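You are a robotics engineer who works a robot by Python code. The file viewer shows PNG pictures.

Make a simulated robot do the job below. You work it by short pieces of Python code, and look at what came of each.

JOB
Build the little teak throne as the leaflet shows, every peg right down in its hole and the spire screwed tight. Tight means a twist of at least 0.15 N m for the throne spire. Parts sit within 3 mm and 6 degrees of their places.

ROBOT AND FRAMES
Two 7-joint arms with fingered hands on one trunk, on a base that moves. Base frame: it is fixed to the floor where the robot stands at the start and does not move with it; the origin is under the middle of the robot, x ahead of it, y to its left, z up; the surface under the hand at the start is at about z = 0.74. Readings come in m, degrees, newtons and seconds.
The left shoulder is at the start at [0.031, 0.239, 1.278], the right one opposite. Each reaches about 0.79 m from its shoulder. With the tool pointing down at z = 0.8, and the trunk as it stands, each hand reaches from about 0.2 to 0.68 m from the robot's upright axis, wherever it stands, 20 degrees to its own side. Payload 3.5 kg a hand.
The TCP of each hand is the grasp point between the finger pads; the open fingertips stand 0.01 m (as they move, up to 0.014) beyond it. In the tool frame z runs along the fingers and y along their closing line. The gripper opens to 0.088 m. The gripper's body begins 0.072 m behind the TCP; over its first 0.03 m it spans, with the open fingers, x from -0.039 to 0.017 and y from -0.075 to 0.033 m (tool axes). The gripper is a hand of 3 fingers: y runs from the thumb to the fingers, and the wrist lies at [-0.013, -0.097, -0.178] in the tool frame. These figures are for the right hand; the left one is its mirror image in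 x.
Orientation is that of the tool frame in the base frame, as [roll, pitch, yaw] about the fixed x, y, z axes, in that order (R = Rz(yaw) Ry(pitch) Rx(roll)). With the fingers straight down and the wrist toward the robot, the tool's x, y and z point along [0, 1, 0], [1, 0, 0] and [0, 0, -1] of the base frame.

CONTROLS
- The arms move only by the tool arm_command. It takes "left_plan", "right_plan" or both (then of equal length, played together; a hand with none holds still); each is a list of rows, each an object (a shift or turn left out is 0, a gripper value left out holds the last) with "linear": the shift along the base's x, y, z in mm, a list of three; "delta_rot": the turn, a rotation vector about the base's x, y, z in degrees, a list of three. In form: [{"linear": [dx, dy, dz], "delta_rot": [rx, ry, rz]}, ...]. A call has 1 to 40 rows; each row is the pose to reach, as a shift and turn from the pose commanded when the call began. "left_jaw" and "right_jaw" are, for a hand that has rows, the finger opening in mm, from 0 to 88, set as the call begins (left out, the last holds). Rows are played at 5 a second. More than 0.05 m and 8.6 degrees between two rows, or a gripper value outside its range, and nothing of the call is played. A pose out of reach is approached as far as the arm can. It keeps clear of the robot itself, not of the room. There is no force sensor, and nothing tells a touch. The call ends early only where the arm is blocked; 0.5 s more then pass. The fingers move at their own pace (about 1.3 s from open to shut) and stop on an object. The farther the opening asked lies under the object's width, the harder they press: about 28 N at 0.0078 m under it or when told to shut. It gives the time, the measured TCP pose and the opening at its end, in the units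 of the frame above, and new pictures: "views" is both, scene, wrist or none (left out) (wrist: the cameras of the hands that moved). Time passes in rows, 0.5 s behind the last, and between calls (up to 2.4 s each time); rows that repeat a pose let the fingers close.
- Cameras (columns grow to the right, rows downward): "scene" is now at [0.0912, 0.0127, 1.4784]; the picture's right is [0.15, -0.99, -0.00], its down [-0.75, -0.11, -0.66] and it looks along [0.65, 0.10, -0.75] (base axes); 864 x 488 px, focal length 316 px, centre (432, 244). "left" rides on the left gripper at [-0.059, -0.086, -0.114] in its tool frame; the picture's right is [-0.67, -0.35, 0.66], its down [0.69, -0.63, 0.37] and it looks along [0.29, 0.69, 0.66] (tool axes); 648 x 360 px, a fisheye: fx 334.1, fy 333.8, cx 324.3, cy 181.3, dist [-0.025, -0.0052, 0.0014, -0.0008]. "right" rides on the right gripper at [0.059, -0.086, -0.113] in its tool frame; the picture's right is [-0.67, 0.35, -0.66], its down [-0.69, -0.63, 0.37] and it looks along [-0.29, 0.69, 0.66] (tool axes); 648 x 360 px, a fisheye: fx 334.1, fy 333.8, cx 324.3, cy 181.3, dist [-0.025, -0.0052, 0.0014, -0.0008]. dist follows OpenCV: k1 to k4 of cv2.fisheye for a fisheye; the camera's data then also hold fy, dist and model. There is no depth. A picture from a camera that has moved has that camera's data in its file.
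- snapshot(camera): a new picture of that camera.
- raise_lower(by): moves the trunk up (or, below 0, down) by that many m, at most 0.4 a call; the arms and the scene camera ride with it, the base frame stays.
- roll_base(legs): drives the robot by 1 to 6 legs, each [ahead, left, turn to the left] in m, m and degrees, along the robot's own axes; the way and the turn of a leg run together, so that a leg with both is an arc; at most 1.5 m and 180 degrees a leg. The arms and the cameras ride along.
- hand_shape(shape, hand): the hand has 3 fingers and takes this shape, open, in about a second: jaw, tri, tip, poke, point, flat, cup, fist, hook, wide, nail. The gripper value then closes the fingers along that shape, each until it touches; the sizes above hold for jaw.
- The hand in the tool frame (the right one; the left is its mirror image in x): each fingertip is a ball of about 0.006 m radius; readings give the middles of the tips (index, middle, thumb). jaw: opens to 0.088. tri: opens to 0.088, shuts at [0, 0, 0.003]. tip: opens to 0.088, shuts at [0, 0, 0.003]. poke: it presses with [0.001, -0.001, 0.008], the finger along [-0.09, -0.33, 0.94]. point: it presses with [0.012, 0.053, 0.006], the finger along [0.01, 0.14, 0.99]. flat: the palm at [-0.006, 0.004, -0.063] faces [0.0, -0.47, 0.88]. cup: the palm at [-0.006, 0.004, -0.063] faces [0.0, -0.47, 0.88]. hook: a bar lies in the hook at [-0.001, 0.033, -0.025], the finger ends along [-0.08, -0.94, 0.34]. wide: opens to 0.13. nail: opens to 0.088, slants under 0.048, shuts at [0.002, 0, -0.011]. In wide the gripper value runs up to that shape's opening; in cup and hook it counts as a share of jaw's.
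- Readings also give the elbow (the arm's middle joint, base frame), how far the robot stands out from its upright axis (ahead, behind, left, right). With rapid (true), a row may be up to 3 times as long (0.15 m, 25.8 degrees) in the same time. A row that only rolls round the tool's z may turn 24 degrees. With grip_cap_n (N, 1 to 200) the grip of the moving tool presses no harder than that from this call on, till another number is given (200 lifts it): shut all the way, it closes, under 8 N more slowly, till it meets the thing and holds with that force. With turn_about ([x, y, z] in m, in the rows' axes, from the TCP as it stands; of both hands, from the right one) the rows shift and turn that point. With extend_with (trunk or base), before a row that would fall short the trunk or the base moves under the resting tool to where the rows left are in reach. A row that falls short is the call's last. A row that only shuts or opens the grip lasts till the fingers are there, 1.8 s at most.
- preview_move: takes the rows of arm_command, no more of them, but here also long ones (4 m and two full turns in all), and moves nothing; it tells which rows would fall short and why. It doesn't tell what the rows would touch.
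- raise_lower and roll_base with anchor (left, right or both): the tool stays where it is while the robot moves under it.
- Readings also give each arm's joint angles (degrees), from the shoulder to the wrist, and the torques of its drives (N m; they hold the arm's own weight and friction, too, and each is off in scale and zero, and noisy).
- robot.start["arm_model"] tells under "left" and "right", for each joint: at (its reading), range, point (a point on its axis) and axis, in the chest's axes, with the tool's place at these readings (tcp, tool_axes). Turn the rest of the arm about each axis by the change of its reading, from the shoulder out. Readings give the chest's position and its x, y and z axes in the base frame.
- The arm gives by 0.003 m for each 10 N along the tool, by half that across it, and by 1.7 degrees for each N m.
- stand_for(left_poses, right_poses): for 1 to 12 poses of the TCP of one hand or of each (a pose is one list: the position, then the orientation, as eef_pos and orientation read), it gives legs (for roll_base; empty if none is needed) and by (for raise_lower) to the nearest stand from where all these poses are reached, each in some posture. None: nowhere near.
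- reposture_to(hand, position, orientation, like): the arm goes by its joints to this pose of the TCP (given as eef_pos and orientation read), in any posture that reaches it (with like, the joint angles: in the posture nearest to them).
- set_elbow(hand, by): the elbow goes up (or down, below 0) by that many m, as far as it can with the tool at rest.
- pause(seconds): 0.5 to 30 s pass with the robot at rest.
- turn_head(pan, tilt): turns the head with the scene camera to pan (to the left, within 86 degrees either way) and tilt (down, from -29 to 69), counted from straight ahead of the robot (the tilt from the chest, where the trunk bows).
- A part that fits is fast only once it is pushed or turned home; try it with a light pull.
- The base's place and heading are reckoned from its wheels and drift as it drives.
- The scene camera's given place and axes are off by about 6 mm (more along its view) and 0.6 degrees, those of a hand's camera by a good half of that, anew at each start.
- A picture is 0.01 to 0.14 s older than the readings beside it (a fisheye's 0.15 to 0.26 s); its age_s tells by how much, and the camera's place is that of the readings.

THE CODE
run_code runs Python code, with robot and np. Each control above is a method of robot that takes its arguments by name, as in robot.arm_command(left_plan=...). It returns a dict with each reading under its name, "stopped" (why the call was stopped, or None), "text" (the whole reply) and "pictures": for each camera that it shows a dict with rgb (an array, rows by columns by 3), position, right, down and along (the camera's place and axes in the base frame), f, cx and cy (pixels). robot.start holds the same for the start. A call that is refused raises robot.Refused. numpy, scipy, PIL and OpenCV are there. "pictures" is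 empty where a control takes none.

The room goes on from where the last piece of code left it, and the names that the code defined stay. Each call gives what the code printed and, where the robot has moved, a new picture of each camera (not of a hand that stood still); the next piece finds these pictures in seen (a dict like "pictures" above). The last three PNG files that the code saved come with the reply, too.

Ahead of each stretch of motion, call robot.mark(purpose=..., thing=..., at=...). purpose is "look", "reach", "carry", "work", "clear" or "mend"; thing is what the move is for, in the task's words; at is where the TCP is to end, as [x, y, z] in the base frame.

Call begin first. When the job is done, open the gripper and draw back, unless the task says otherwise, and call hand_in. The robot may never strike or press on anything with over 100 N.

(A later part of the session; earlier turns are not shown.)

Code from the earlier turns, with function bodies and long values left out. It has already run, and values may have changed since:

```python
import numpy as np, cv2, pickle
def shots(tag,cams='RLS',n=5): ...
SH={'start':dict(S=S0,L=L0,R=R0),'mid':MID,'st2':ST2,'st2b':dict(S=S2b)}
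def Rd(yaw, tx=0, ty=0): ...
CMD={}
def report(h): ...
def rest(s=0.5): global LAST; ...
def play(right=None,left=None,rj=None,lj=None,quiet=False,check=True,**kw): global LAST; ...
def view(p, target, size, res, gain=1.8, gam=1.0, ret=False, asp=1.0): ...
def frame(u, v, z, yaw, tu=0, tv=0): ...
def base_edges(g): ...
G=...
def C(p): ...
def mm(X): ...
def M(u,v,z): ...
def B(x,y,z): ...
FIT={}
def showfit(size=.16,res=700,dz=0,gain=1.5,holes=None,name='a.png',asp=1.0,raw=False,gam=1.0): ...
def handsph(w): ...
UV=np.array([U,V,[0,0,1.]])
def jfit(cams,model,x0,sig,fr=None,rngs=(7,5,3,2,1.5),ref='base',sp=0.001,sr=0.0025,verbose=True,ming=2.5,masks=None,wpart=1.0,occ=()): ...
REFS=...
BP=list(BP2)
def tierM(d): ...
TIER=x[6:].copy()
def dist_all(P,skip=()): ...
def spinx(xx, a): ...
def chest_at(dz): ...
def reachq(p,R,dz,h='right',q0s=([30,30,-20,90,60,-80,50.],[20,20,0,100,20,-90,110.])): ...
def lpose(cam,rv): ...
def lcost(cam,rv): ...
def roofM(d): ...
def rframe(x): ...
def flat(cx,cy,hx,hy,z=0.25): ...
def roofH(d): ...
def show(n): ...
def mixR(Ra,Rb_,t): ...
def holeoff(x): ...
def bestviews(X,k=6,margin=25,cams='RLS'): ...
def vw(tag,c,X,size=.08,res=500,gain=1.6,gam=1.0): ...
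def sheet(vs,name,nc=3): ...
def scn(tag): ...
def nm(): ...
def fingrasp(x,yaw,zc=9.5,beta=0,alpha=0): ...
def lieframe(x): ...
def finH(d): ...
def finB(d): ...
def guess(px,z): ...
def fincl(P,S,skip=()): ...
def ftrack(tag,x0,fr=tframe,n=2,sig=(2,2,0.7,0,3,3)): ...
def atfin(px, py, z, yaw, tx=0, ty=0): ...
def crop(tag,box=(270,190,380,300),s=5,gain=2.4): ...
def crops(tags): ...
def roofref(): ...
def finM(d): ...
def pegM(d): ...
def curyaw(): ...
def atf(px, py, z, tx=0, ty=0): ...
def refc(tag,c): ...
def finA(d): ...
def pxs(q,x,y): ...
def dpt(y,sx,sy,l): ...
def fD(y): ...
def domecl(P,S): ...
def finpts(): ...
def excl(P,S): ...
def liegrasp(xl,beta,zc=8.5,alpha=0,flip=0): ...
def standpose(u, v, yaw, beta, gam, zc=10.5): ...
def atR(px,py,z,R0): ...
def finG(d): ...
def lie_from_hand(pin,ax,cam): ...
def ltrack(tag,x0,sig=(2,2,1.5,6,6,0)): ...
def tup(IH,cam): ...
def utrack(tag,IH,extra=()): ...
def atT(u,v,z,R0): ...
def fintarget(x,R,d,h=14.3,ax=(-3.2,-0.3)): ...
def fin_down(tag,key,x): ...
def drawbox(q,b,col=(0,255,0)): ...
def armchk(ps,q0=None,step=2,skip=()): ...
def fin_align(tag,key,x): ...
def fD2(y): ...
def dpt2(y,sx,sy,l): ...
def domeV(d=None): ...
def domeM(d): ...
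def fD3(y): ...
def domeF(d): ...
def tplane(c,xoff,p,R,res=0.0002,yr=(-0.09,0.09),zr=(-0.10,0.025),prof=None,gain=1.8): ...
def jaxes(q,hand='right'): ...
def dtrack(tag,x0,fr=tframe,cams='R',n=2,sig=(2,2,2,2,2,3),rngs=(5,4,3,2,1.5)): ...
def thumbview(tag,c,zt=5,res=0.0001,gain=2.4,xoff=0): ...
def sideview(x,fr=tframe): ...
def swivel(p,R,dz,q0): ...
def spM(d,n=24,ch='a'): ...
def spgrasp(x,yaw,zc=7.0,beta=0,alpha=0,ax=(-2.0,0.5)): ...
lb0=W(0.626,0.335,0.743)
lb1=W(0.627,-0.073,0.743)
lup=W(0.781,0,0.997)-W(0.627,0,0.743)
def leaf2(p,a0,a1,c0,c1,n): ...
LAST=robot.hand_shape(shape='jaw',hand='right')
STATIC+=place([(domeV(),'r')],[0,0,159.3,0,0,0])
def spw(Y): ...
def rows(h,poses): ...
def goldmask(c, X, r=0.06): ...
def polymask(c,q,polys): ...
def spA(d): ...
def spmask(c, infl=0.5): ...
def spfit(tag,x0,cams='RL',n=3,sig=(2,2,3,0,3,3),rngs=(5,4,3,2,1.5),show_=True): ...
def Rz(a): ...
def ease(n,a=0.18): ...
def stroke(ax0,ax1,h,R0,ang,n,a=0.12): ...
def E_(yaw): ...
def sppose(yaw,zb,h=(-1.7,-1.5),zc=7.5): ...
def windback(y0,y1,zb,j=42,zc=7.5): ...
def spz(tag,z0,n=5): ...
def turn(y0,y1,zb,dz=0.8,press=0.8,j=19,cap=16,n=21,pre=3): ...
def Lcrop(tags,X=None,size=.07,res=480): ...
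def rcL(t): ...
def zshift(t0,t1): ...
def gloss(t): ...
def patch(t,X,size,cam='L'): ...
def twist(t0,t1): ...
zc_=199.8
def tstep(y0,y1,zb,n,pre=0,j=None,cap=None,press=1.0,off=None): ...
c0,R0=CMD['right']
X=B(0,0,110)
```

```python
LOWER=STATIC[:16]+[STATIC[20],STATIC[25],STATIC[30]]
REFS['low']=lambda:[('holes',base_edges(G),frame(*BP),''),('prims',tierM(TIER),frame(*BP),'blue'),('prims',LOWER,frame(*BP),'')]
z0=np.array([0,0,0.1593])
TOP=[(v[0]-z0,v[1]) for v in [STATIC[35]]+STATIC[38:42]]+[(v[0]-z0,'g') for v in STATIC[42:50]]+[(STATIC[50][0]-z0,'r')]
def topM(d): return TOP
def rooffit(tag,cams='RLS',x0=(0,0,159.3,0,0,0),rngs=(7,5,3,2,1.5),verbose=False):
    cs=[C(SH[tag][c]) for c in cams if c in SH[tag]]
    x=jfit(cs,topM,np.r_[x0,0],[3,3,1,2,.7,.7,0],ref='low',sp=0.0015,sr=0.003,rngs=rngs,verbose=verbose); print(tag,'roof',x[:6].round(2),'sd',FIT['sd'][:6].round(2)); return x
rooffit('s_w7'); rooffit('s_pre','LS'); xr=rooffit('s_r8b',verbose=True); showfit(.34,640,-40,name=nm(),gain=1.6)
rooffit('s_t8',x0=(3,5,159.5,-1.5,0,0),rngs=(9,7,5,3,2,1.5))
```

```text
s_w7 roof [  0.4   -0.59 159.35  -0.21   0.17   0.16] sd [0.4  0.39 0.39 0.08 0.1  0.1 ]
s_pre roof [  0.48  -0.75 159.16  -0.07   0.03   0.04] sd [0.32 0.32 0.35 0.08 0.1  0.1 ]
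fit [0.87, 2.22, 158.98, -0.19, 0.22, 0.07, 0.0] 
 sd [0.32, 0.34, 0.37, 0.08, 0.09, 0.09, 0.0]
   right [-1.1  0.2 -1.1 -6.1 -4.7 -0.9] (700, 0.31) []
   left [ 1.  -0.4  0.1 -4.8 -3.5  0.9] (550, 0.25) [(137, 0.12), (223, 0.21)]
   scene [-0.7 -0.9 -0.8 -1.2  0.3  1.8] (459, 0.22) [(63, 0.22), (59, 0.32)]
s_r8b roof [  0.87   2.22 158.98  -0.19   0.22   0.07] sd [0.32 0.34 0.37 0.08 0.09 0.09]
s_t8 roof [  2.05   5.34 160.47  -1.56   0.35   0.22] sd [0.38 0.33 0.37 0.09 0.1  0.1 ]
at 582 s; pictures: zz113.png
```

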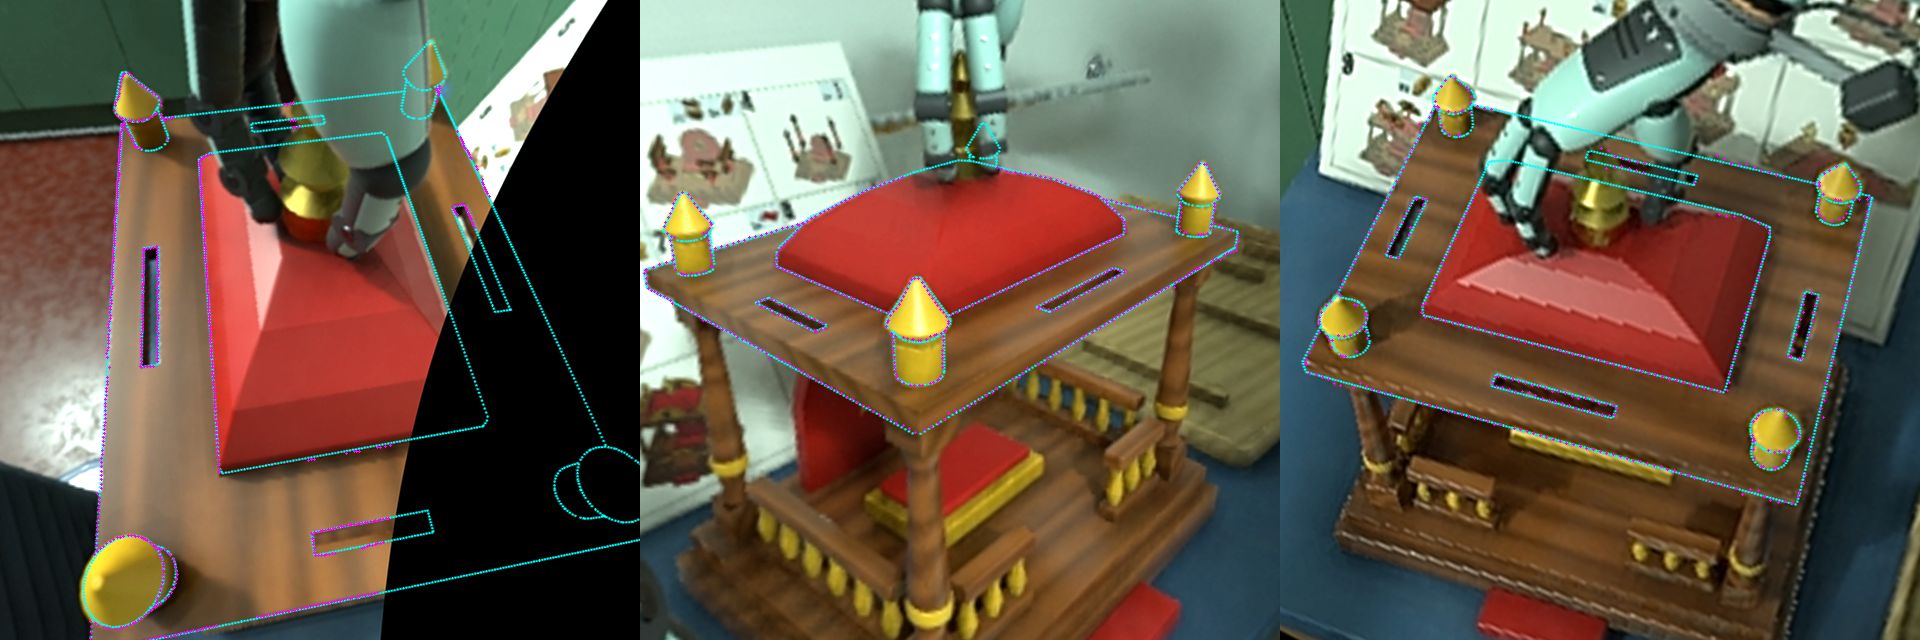

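```python
def pshift(t0,t1,cam,pts):
    out={}
    for nme,(X,size) in pts.items():
        a,b=[cv2.GaussianBlur(view(C(SH[t][cam]),X,size,240,gain=1.0,ret=True)['rgb'].astype(np.float32).mean(2),(0,0),2) for t in(t0,t1)]
        Wm=np.eye(2,3,dtype=np.float32); m=np.zeros((240,240),np.uint8); m[25:215,25:215]=1
        try: cc,Wm=cv2.findTransformECC(a,b,Wm,cv2.MOTION_TRANSLATION,(3,100,1e-6),m,1); out[nme]=[round(float(v),2) for v in Wm[:,2]*size*1000/240]
        except Exception as e: out[nme]=None
    print(cam,t0,t1,out)
PTS={'leaf3':(lb0+0.62*(lb1-lb0)+0.75*lup,.08),'tray':(M(480,-270,755),.12),'step':(B(-115,0,-15),.06),'railL':(B(0,105,25),.05),'railFR':(B(-75,-64,25),.04),'seat':(B(-10,0,15),.05),'ringFL':(B(-75,105,47),.025),'ringFR':(B(-75,-105,47),.025),'finFR':(B(-75,-105,180),.04),'finFL':(B(-75,105,180),.04),'finBL':(B(75,105,180),.04)}
pshift('s_w7','s_r8b','L',PTS); pshift('s_pre','s_w7','L',PTS)
PS={k:v for k,v in PTS.items() if k in('step','railFR','finFR','finFL','finBL')}; PS['leaf1']=(lb0+0.12*(lb1-lb0)+0.75*lup,.1); PS['trayc']=(M(395,-150,755),.08)
pshift('s_pre','s_r8b','S',PS)
```

```text
L s_w7 s_r8b {'leaf3': [1.39, -0.39], 'tray': [0.39, 0.26], 'step': [0.7, 0.0], 'railL': [0.74, -0.01], 'railFR': [0.79, 0.17], 'seat': [-2.23, 2.38], 'ringFL': [-0.32, 0.69], 'ringFR': [0.51, 0.79], 'finFR': [-0.52, 1.02], 'finFL': [-2.29, 1.28], 'finBL': [-2.09, 0.17]}
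L s_pre s_w7 {'leaf3': [-1.13, 0.15], 'tray': [-0.59, 0.42], 'step': [-0.46, 1.11], 'railL': [-0.5, 0.74], 'railFR': [-0.46, 0.58], 'seat': [-0.47, 0.52], 'ringFL': [-0.65, 0.64], 'ringFR': [-0.41, 0.75], 'finFR': [0.13, 0.12], 'finFL': [-0.92, 0.48], 'finBL': [-0.98, 0.47]}
S s_pre s_r8b {'step': [1.16, 0.58], 'railFR': [0.35, 0.22], 'finFR': [-0.14, 0.1], 'finFL': [-0.64, -0.73], 'finBL': [-0.13, -0.34], 'leaf1': [-0.01, -0.08], 'trayc': [-0.03, -0.08]}
at 582 s; pictures: none, as the robot has not moved
```

```python
rest(1.0); o=shots('s_r8c','RLS',4)
pshift('s_w7','s_r8c','L',PTS); pshift('s_pre','s_r8c','S',PS)
xr=rooffit('s_r8c'); print(LAST['right_fingertips'],LAST['right_gripper_width'])
```

```text
L s_w7 s_r8c {'leaf3': [1.8, -0.44], 'tray': [1.62, 0.12], 'step': [1.15, -0.12], 'railL': [1.04, 0.09], 'railFR': [1.12, 0.11], 'seat': [1.08, 0.06], 'ringFL': [0.81, 0.2], 'ringFR': [1.2, 0.16], 'finFR': [1.22, 0.39], 'finFL': [0.63, 0.56], 'finBL': [1.13, -0.05]}
S s_pre s_r8c {'step': [0.84, 0.37], 'railFR': [0.12, -0.08], 'finFR': [-0.34, 0.1], 'finFL': [-0.77, -0.74], 'finBL': [-0.38, -0.37], 'leaf1': [-0.06, -0.07], 'trayc': [-0.06, 0.04]}
s_r8c roof [  0.38  -0.19 159.31  -0.14   0.21   0.06] sd [0.3  0.3  0.34 0.07 0.09 0.09]
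[[0.0062, 0.0278, 0.0043], [-0.009, 0.028, 0.0022], [0.0001, -0.0285, 0.0036]] 0.0442
at 583 s; pictures: scene, right
```

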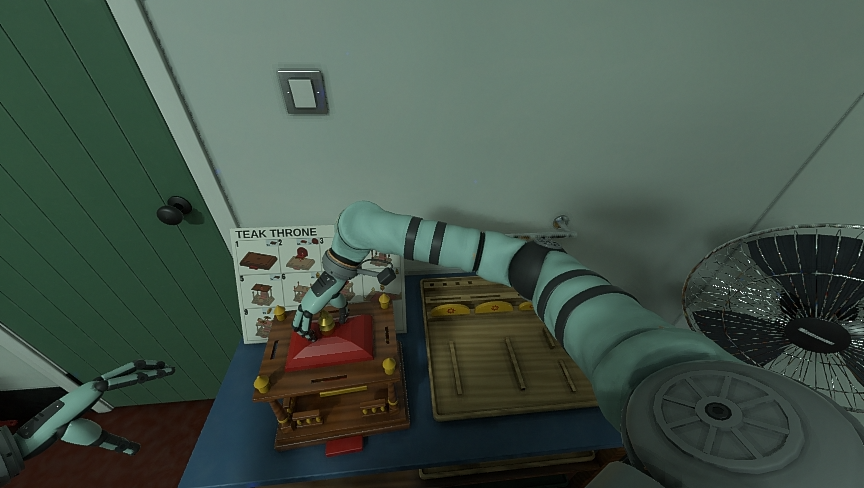

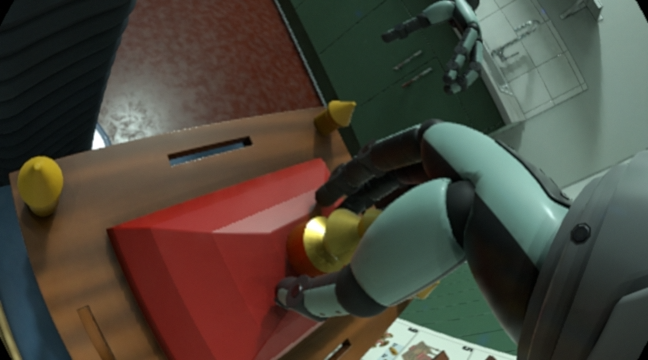

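```python
def tight(y0,y1,zb,n,j,cap,h=(0.3,-1.5),press=1.0,pre=4):
    pa,Ra=sppose(y0,zb,h=h,zc=8.0); ps=[(pa,Ra)]*pre
    tt=np.arange(1,n+1)/n; ss=np.where(tt<0.3,tt**2/0.6,tt-0.15)/0.85
    ps+=[sppose(y0+(y1-y0)*s,zb-(press*min(1,3*s) if pre else press),h=h,zc=8.0) for s in ss]
    robot.mark(purpose="work",thing="spire",at=ps[-1][0].tolist())
    r=play(right=ps,rj=j,grip_cap_n=cap); print(LAST['right_fingertips'],LAST['right_joint torques'])
tight(120,70,199.6,8,17.5,22)
o=shots('s_t9','RLS',1); xr=rooffit('s_t9',x0=(0,0,159.5,-0.8,0,0),rngs=(9,7,5,3,2,1.5)); pshift('s_r8c','s_t9','L',PTS)
showfit(.34,640,-40,name=nm(),gain=1.6)
```

```text
right at [479.5  64.6 989.2] err uvz [ 1.4 -0.1  1.2] rot [-0.2  0.1 -0.4] w 0.0202 q [56, 47, -55, 105, 77, -70, 40] elb [ 0.413 -0.313  1.154]
[[0.005, 0.0153, 0.0028], [-0.0099, 0.0144, 0.0036], [-0.0013, -0.0168, 0.001]] [11.39, 5.03, 5.54, 1.24, -0.24, 0.09, 0.07]
s_t9 roof [  1.88  -0.14 159.21  -0.19   0.17  -0.1 ] sd [0.25 0.29 0.31 0.07 0.09 0.09]
L s_r8c s_t9 {'leaf3': [-0.34, 0.12], 'tray': [-1.53, -0.01], 'step': [-0.47, 0.17], 'railL': [-0.37, -0.14], 'railFR': [-0.35, 0.21], 'seat': [-0.68, 0.34], 'ringFL': [-0.88, -0.32], 'ringFR': [-0.75, -0.14], 'finFR': [-1.9, -0.22], 'finFL': [-1.86, -0.66], 'finBL': [-0.71, -0.29]}
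at 586 s; pictures: scene, right, zz114.png
```

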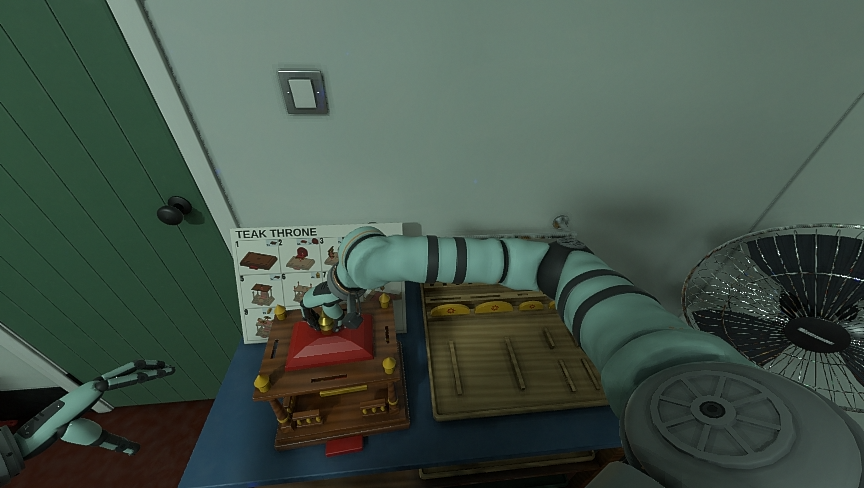

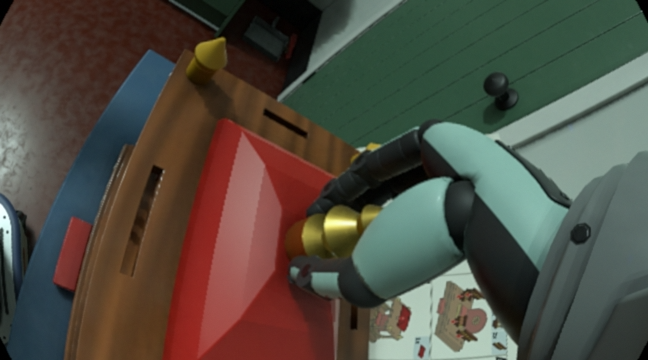

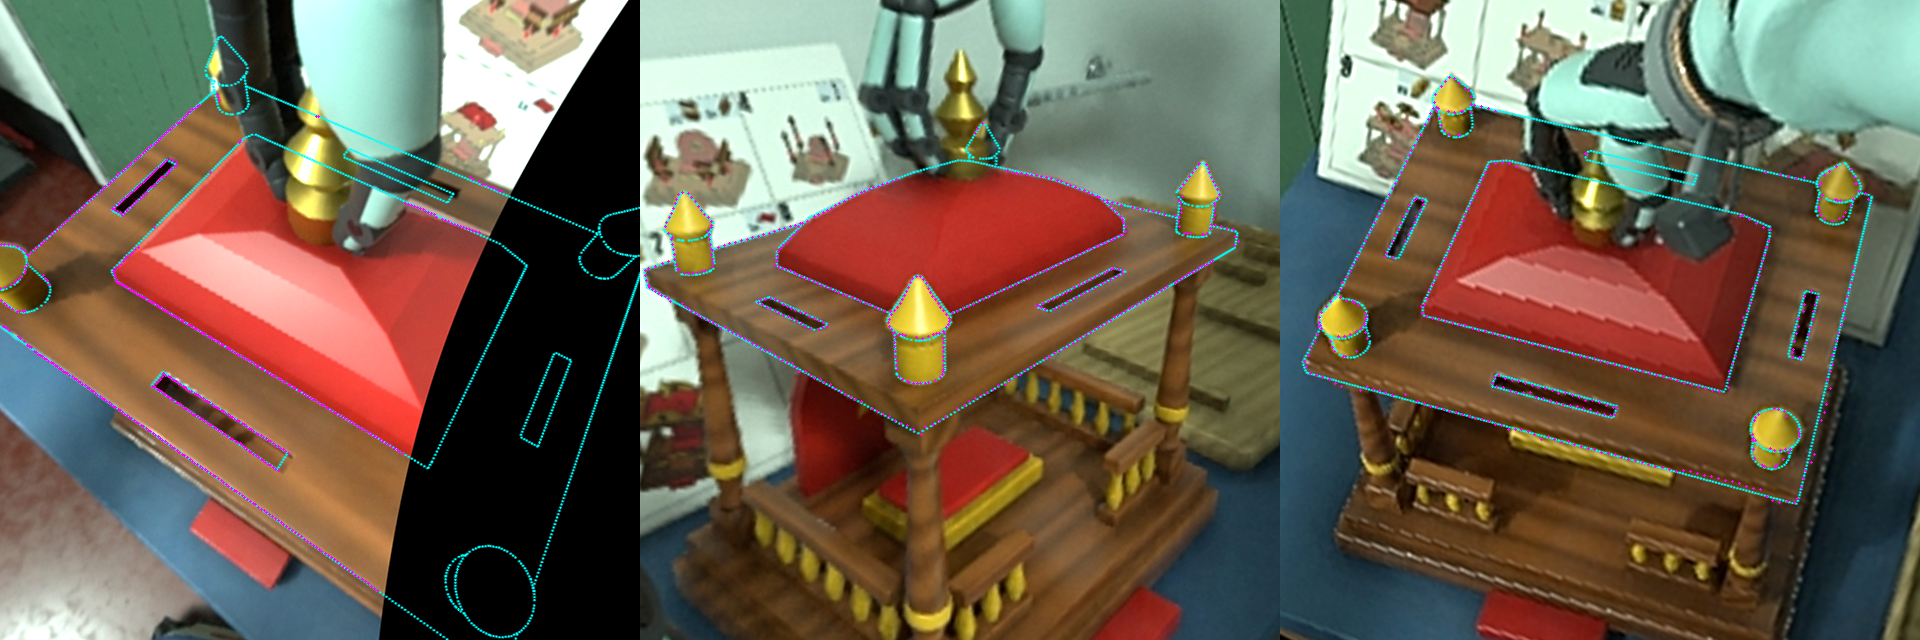

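```python
print(gloss('s_t9'))
tight(70,0,199.5,9,None,22,pre=0)
o=shots('s_t10','RLS',1); xr=rooffit('s_t10',x0=(0,0,159.5,-0.5,0,0),rngs=(9,7,5,3,2,1.5)); pshift('s_r8c','s_t10','L',PTS)
showfit(.34,640,-40,name=nm(),gain=1.6)
```

```text
(np.float64(32.43), np.float64(15.56))
right at [479.   63.1 989.6] err uvz [0.6 0.4 1.5] rot [-0.5  0.2 -0.2] w 0.0197 q [58, 31, -58, 104, 76, -133, 140] elb [ 0.404 -0.235  1.133]
[[0.006, 0.0153, 0.0024], [-0.0082, 0.0159, 0.0032], [-0.0007, -0.0167, 0.002]] [11.81, 2.79, 4.68, 2.03, -0.22, -0.15, 0.07]
s_t10 roof [  0.08  -2.72 159.66  -0.66  -0.33  -0.34] sd [0.25 0.29 0.3  0.07 0.09 0.09]
L s_r8c s_t10 {'leaf3': [-2.29, 1.67], 'tray': [-0.42, 2.56], 'step': [-1.58, 2.11], 'railL': [-2.15, 1.26], 'railFR': [-1.46, 1.93], 'seat': [0.14, 0.24], 'ringFL': [-1.25, 0.85], 'ringFR': [-1.06, 1.46], 'finFR': [0.01, 0.74], 'finFL': [0.2, 0.04], 'finBL': [0.03, 0.84]}
at 588 s; pictures: scene, right, zz115.png
```

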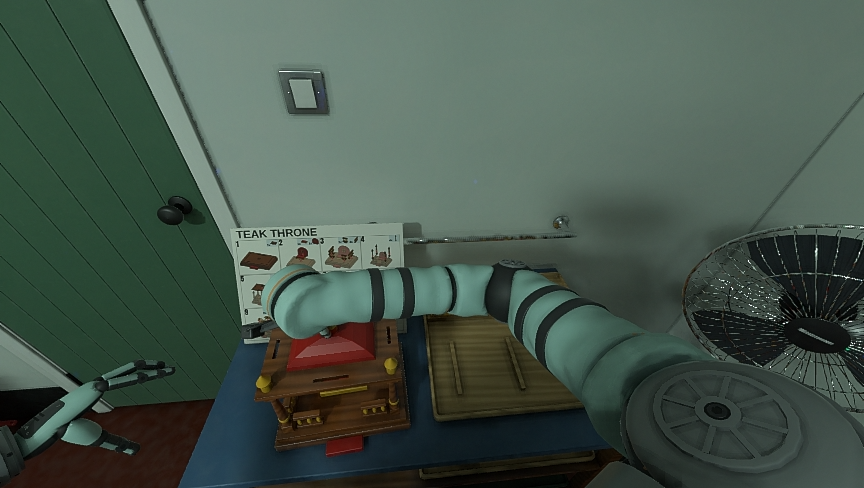

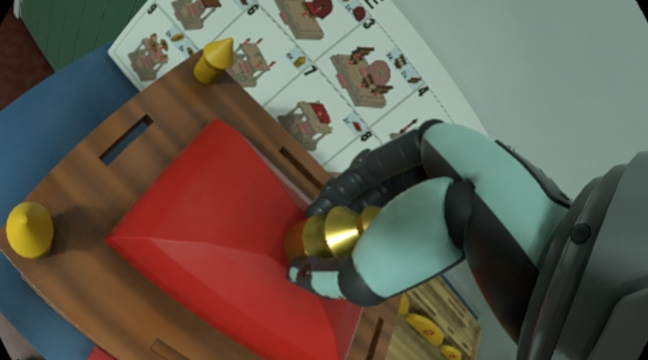

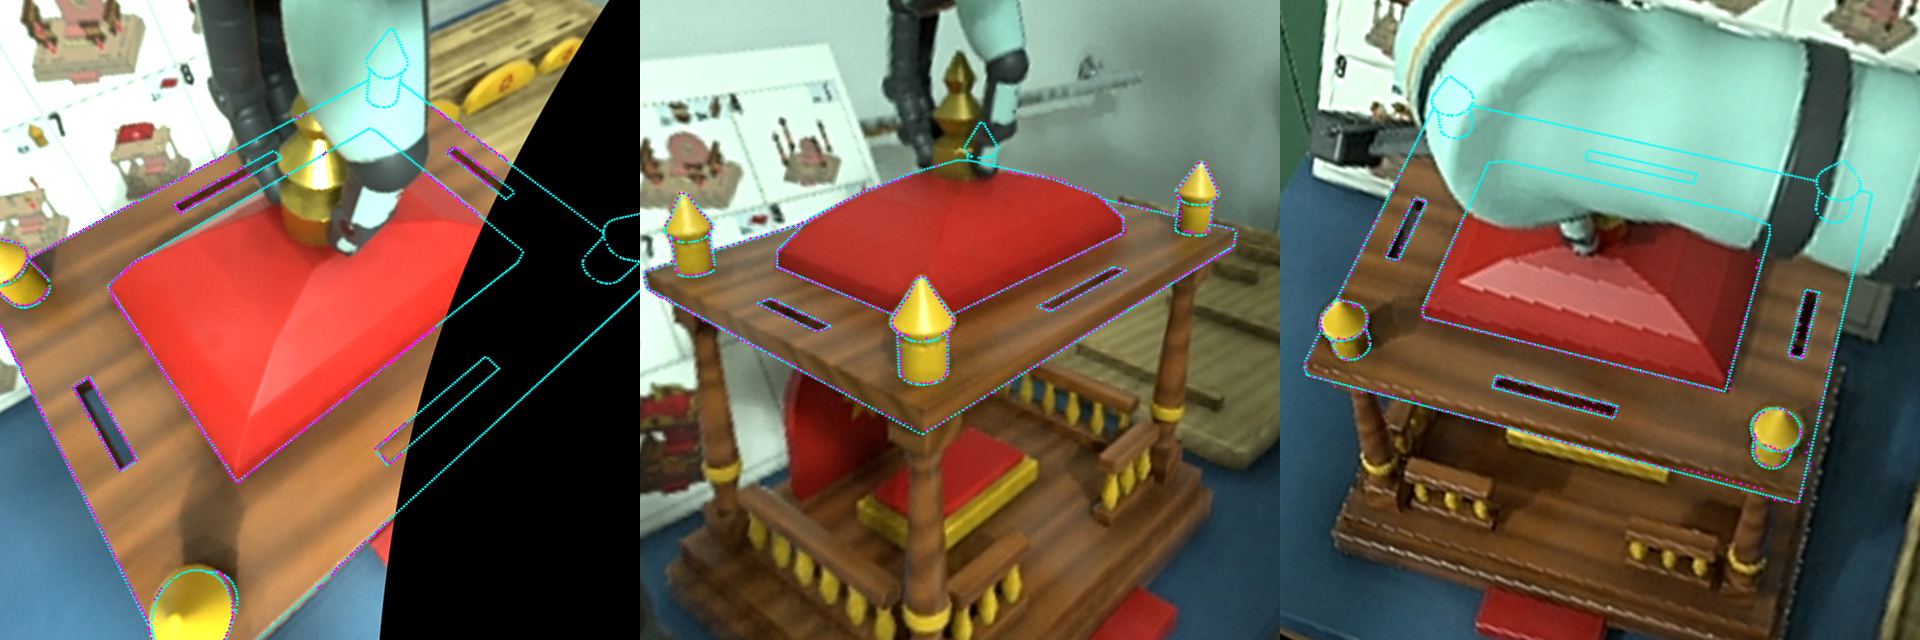

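```python
windback(0,180,199.3,zc=8.4); spz('s_w8',199.4); g7,g8=gloss('s_w7'),gloss('s_w8'); print(g7,g8)
Lcrop(['s_w6','s_w7','s_w8'],B(0,0,205),.05,560)
adv=np.mean(np.array(g8)-g7); print('advance',adv); twist('s_w7','s_w8')
sheet([vw(t,'R',B(0,0,208),.06,560,gain=2.4) for t in('s_w6','s_w7','s_w8')],nm(),3)
```

```text
right at [476.6  62.6 989.5] err uvz [0.2 0.3 0.6] rot [ 0.3 -0.1 -0.2] w 0.0425 q [73, 25, -59, 52, 152, -131, -66] elb [ 0.412 -0.169  1.187]
[[0.0044, 0.0276, 0.0035], [-0.0087, 0.0264, 0.0028], [-0.0013, -0.0279, 0.0033]] [15.06, 3.46, 4.46, 1.31, 0.32, 0.14, 0.08]
s_w8 spire RL [ -0.32  -0.03 199.87] L [  0.18   0.05 199.09]
(np.float64(32.07), np.float64(14.99)) (np.float64(32.77), np.float64(15.73))
advance 0.7200000000000015
s_w7 s_w8 {'FL': [-0.44999998807907104, 1.2999999523162842], 'BL': [-0.36000001430511475, 1.059999942779541], 'FR': [0.10999999940395355, 1.9700000286102295], 'base': [-0.3799999952316284, 1.6799999475479126]}
at 593 s; pictures: scene, right, zz116.png, zz117.png
```

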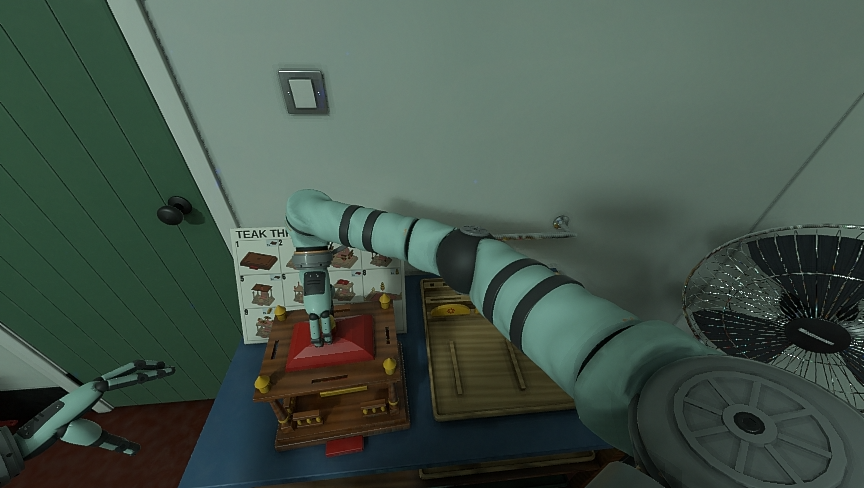

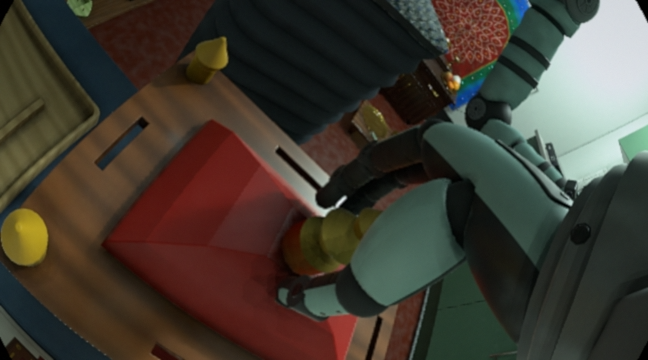

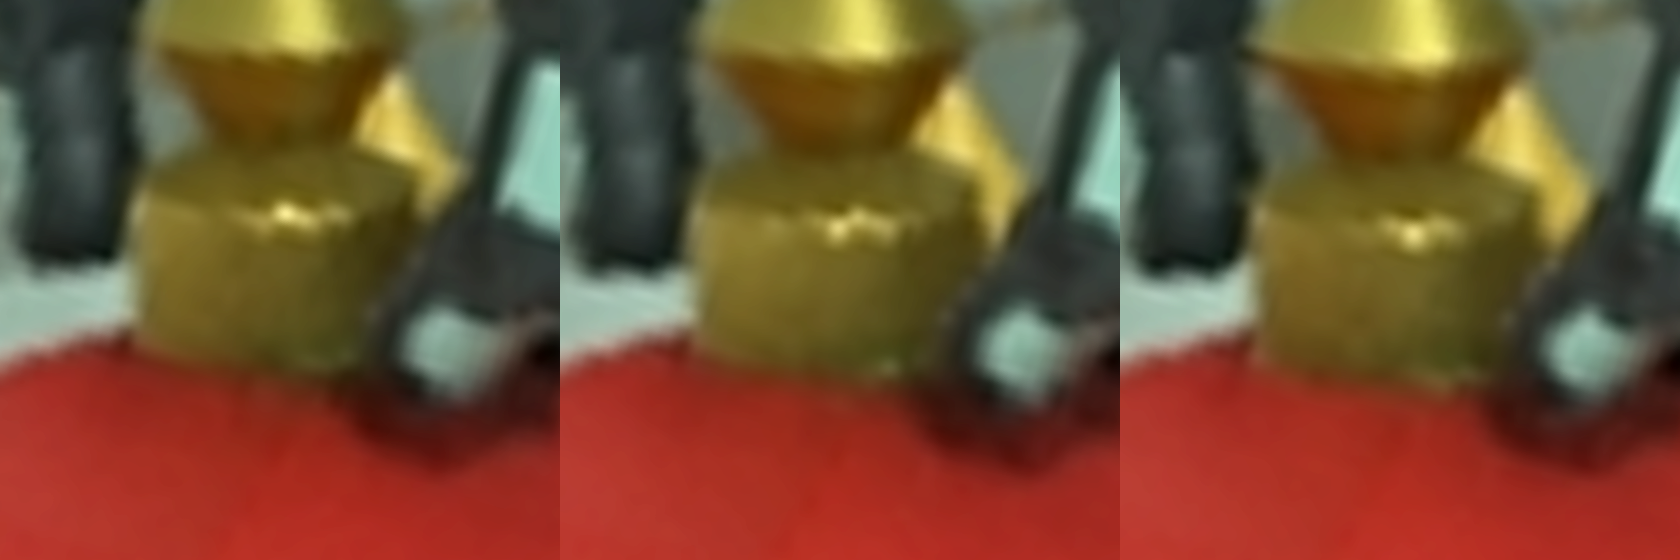

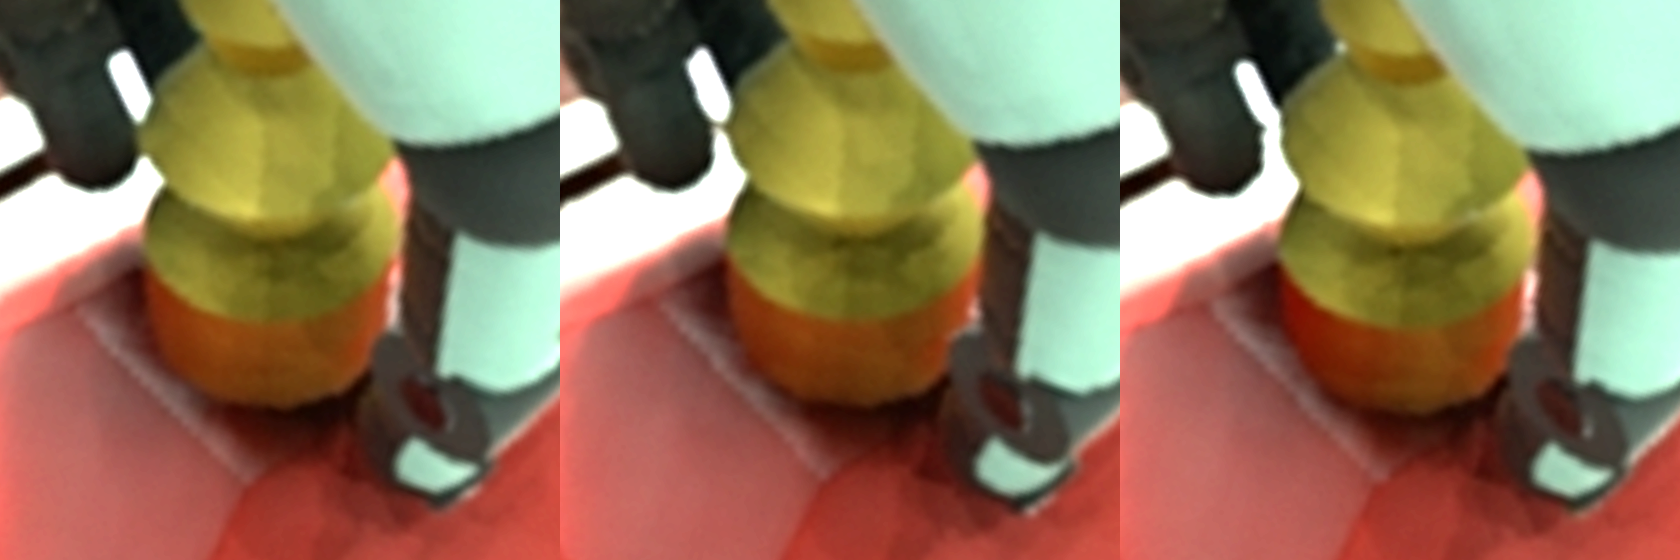

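```python
tight(180,100,199.2,11,17.5,22,h=(-1.2,-1.5))
o=shots('s_t11','RLS',1); xr=rooffit('s_t11',x0=(0,0,159.5,-1.0,0,0),rngs=(9,7,5,3,2,1.5)); pshift('s_w8','s_t11','L',PTS)
showfit(.34,640,-40,name=nm(),gain=1.6)
```

```text
right at [475.7  64.5 989. ] err uvz [-0.3 -0.3  1.4] rot [-0.1 -0.2 -0. ] w 0.0199 q [57, 46, -53, 94, 104, -70, -6] elb [ 0.415 -0.303  1.16 ]
[[0.005, 0.0133, 0.0033], [-0.0092, 0.0165, 0.0031], [-0.0008, -0.0163, 0.0017]] [12.24, 4.01, 5.64, 0.74, 0.09, 0.19, 0.12]
s_t11 roof [  2.07   0.83 159.6   -1.41   0.26  -0.02] sd [0.31 0.3  0.34 0.07 0.09 0.09]
L s_w8 s_t11 {'leaf3': [1.25, -1.62], 'tray': [0.28, -2.19], 'step': [1.63, -2.24], 'railL': [1.43, -1.39], 'railFR': [1.2, -1.84], 'seat': [1.43, -1.61], 'ringFL': [0.03, -1.65], 'ringFR': [1.19, -1.32], 'finFR': [0.18, -1.43], 'finFL': [-3.64, -2.36], 'finBL': [0.07, -2.46]}
at 597 s; pictures: scene, right, zz118.png
```

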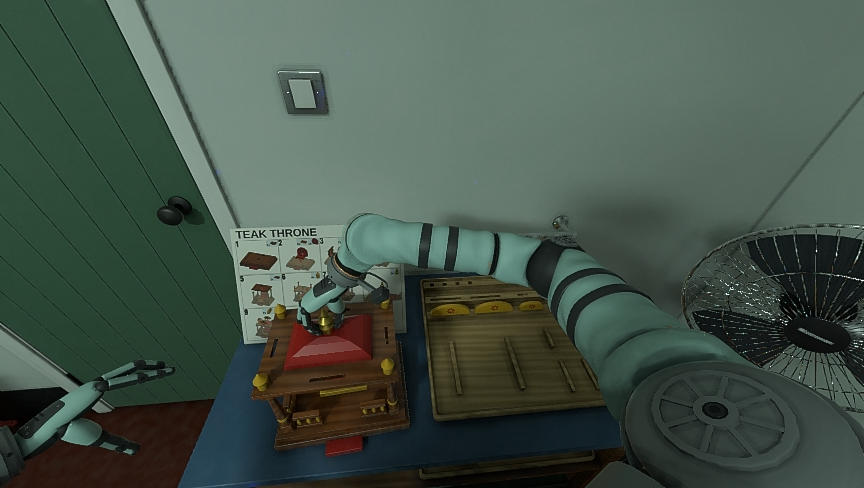

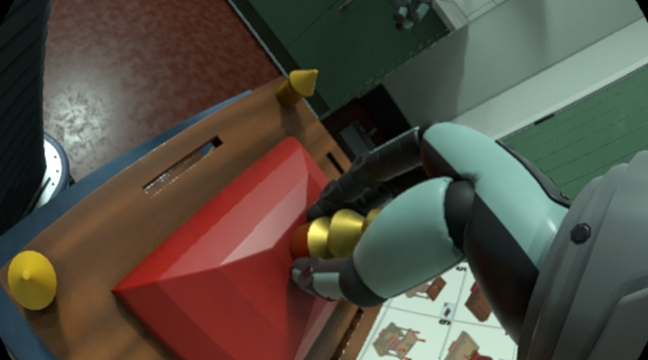

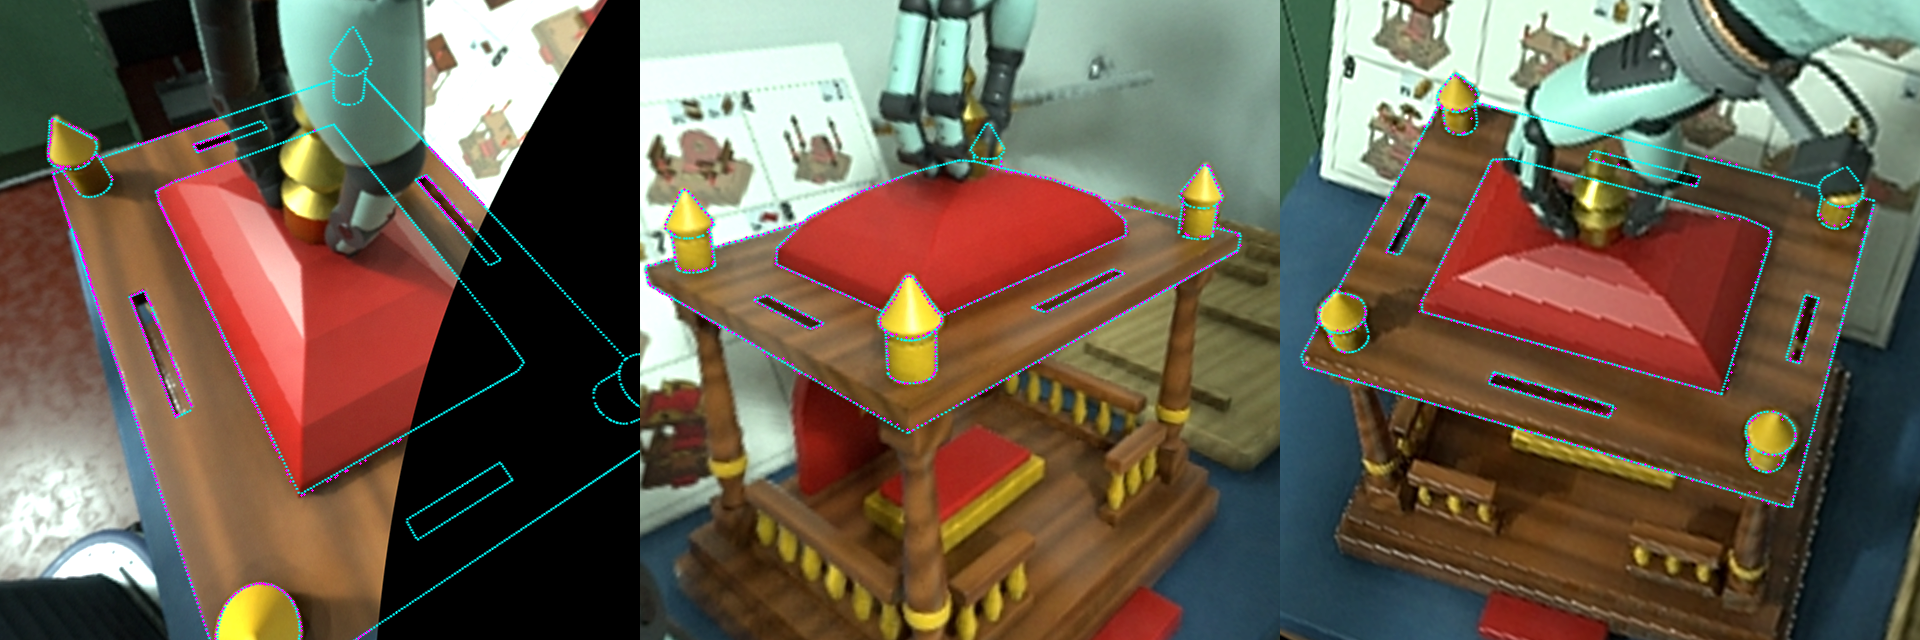

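```python
tight(100,70,199.2,5,None,22,h=(-1.2,-1.5),pre=0,press=1.3)
o=shots('s_t12','RLS',1); xr=rooffit('s_t12',x0=(1,0,159.8,-2.0,0,0),rngs=(9,7,5,3,2,1.5)); pshift('s_w8','s_t12','L',PTS)
showfit(.34,640,-40,name=nm(),gain=1.6)
```

```text
right at [475.7  64.9 989.1] err uvz [-0.9 -0.3  1.8] rot [-0.1 -0.2 -0.2] w 0.0159 q [56, 48, -56, 105, 77, -69, 40] elb [ 0.412 -0.315  1.162]
[[0.0056, 0.0099, 0.003], [-0.0083, 0.0143, 0.0034], [0.0023, -0.0118, 0.0017]] [11.0, 5.8, 5.74, 0.89, -0.28, -0.19, 0.01]
s_t12 roof [  8.43  -4.59 160.92  -0.46  -0.01  -0.13] sd [0.3  0.3  0.33 0.08 0.1  0.1 ]
L s_w8 s_t12 {'leaf3': [0.62, -0.13], 'tray': [-3.98, -1.26], 'step': [0.42, -0.64], 'railL': [0.63, -0.3], 'railFR': [0.32, -0.47], 'seat': [0.94, -0.82], 'ringFL': [-0.6, -3.23], 'ringFR': [-1.7, -2.55], 'finFR': [-6.08, -3.5], 'finFL': [-3.21, -5.4], 'finBL': [0.13, -3.14]}
at 599 s; pictures: scene, right, zz119.png
```

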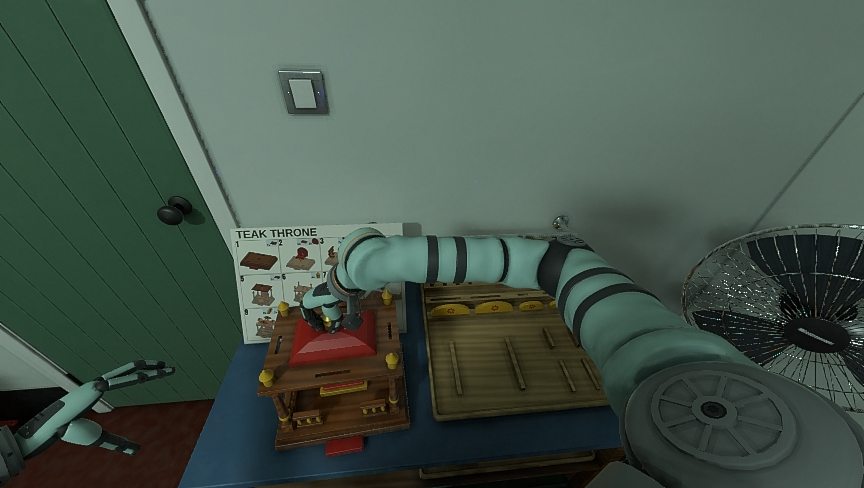

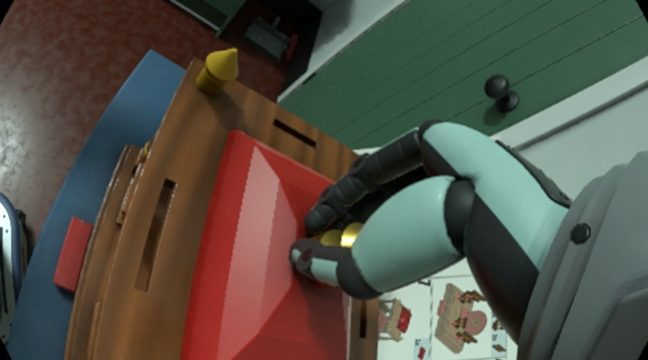

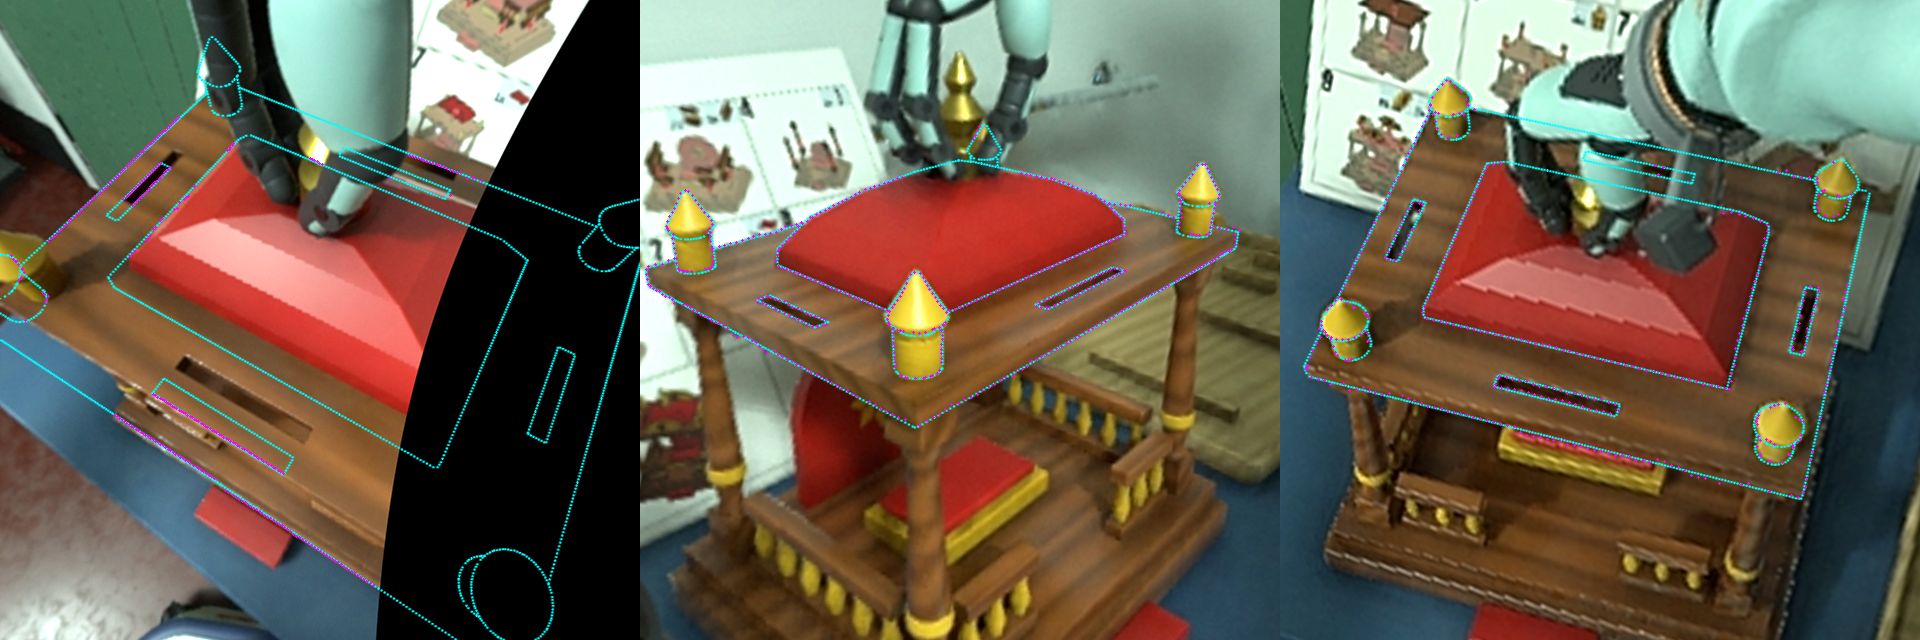

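```python
c0,R0=CMD['right']
robot.mark(purpose="mend",thing="spire",at=c0.tolist())
play(right=[(c0+[0,0,0.0015],R0)]*3,rj=42,check=False); rest(1.0); print(LAST['right_fingertips'],LAST['right_joint torques'])
o=shots('s_r12','RLS',4); xr=rooffit('s_r12'); pshift('s_w8','s_r12','L',PTS); print(gloss('s_w8'),gloss('s_r12'))
showfit(.34,640,-40,name=nm(),gain=1.6)
report('left'); print(mm(CMD['left'][0]),CMD['left'][1].round(2))
```

```text
right at [476.7  64.1 989.6] err uvz [ 0.  -1.1  0.8] rot [-0.2 -0.2 -0.1] w 0.0412 q [56, 48, -56, 106, 77, -69, 40] elb [ 0.414 -0.316  1.163]
[[0.0056, 0.0267, 0.0036], [-0.0083, 0.0271, 0.0025], [0.0001, -0.0276, 0.0033]] [12.11, 4.24, 6.02, 1.68, -0.02, 0.32, 0.13]
s_r12 roof [  0.65  -0.62 159.19  -0.05   0.1   -0.05] sd [0.24 0.29 0.3  0.06 0.09 0.09]
L s_w8 s_r12 {'leaf3': [0.77, -0.33], 'tray': [0.82, -0.66], 'step': [0.75, -0.96], 'railL': [0.75, -0.4], 'railFR': [0.61, -0.68], 'seat': [0.7, -0.43], 'ringFL': [0.82, -0.25], 'ringFR': [0.67, -0.73], 'finFR': [0.9, -0.56], 'finFL': [0.93, -0.19], 'finBL': [0.81, -0.36]}
(np.float64(32.77), np.float64(15.73)) (np.float64(33.0), np.float64(15.95))
Traceback (most recent call last):
  File "code347", line 5, in <module>
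    showfit(.34,640,-40,name=nm(),gain=1.6)
    ~~~~~~~^^^^^^^^^^^^^^^^^^^^^^^^^^^^^^^^
TypeError: 'NoneType' object is not callable
at 602 s; pictures: scene, right
```

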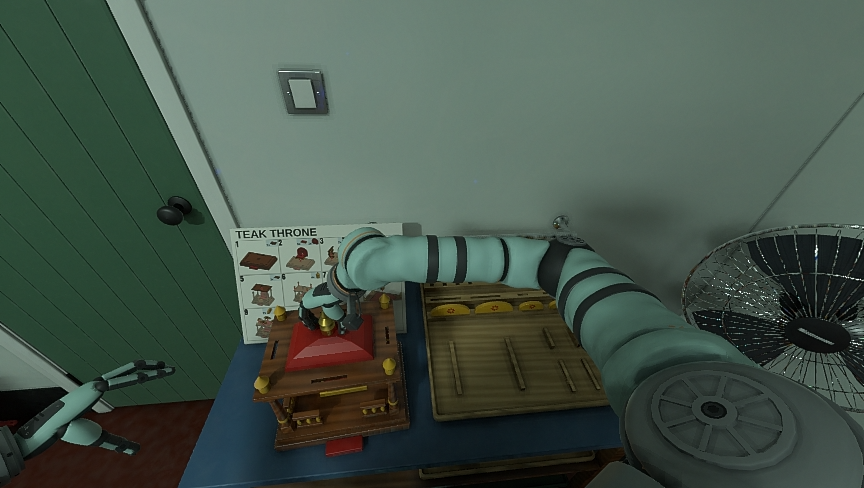

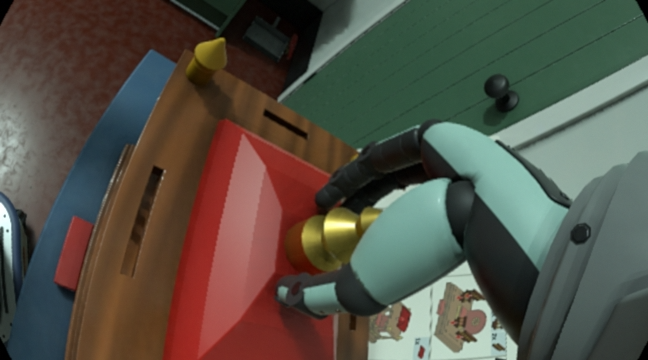

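```python
report('left'); print(mm(CMD['left'][0]),(UV@CMD['left'][1]).round(2))
print([(np.abs(v[0]-v[0].mean(0)).max(0)*1000).round(1) for v in (STATIC[15],STATIC[18])])
def hs(h,p,R,w):
    S=handsph(w).copy()
    if h=='left': S[:,0]*=-1
    return (p*1000+S[:,:3]@R.T)@UV.T,S
def clearL(p,R,w,skip=()):
    P,S=hs('left',p,R,w); D={k:(d-S[:,3]).min() for k,d in dist_all(P,skip).items()}; D.update(domecl(P,S)); k=sorted(D,key=D.get); return [(a,round(float(D[a]),1)) for a in k[:4]]
def hh(pl,Rl,wl,pr,Rr,wr):
    P,S=hs('left',pl,Rl,wl); Q,T_=hs('right',pr,Rr,wr); return (np.linalg.norm(P[:,None]-Q[None],axis=2)-S[:,3,None]-T_[None,:,3]).min().round(1)
for yaw in (2.75,-10,-20):
  for y in (90,96,104):
    Rl=Rd(yaw); pl=B(0,y,159.3+9)
    print(yaw,y,clearL(pl,Rl,2),[hh(pl,Rl,2,*sppose(a,199),42) for a in (190,170,150,120)],reachq(pl,Rl,-0.02,h='left',q0s=([20,13,14,99,102,-100,2.],[30,30,-20,90,60,-80,50.])))
```

```text
left at [355.1 290.1 999.3] err uvz [ 0.7 -0.6  0.1] rot [-0.1  0.2 -0.1] w 0.0879 q [19, 13, 14, 100, 102, -100, 2] elb [0.002 0.279 0.983]
[354.3 290.7 999.2] [[ 0.42  0.87  0.26]
 [ 0.8  -0.21 -0.56]
 [-0.43  0.45 -0.79]]
[array([ 9.7,  9.7, 11.1]), array([9.6, 9.6, 8.6])]
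2.75 90 [('roof', -0.8), ('dome', 2.2), ('finBL', 28.4), ('finFL', 30.6)] [np.float64(35.7), np.float64(31.2), np.float64(30.7), np.float64(20.3)]  17
2.75 96 [('roof', -0.8), ('dome', 7.8), ('finBL', 28.4), ('finFL', 29.8)] [np.float64(36.7), np.float64(36.8), np.float64(36.1), np.float64(26.2)]  18
2.75 104 [('roof', -0.8), ('dome', 15.7), ('finBL', 28.4), ('finFL', 29.8)] [np.float64(38.8), np.float64(41.6), np.float64(42.6), np.float64(34.0)]  18
-10 90 [('roof', -0.8), ('dome', -0.0), ('finBL', 26.6), ('finFL', 29.9)] [np.float64(42.6), np.float64(36.2), np.float64(33.8), np.float64(22.6)]  20
-10 96 [('roof', -0.8), ('dome', 5.3), ('finBL', 26.6), ('finFL', 29.8)] [np.float64(48.3), np.float64(41.7), np.float64(39.1), np.float64(28.3)]  20
-10 104 [('roof', -0.8), ('dome', 12.6), ('finBL', 26.6), ('finFL', 29.8)] [np.float64(55.8), np.float64(49.3), np.float64(46.3), np.float64(35.9)]  21
-20 90 [('dome', -1.5), ('roof', -0.8), ('finBL', 26.7), ('finFL', 30.7)] [np.float64(45.1), np.float64(38.4), np.float64(34.8), np.float64(21.6)]  21
-20 96 [('roof', -0.8), ('dome', 3.8), ('finBL', 26.3), ('finFL', 30.7)] [np.float64(50.4), np.float64(43.8), np.float64(40.0), np.float64(27.0)]  22
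-20 104 [('roof', -0.8), ('dome', 10.4), ('finBL', 26.3), ('finFL', 30.7)] [np.float64(57.5), np.float64(51.1), np.float64(46.9), np.float64(34.2)]  22
at 602 s; pictures: none, as the robot has not moved
```

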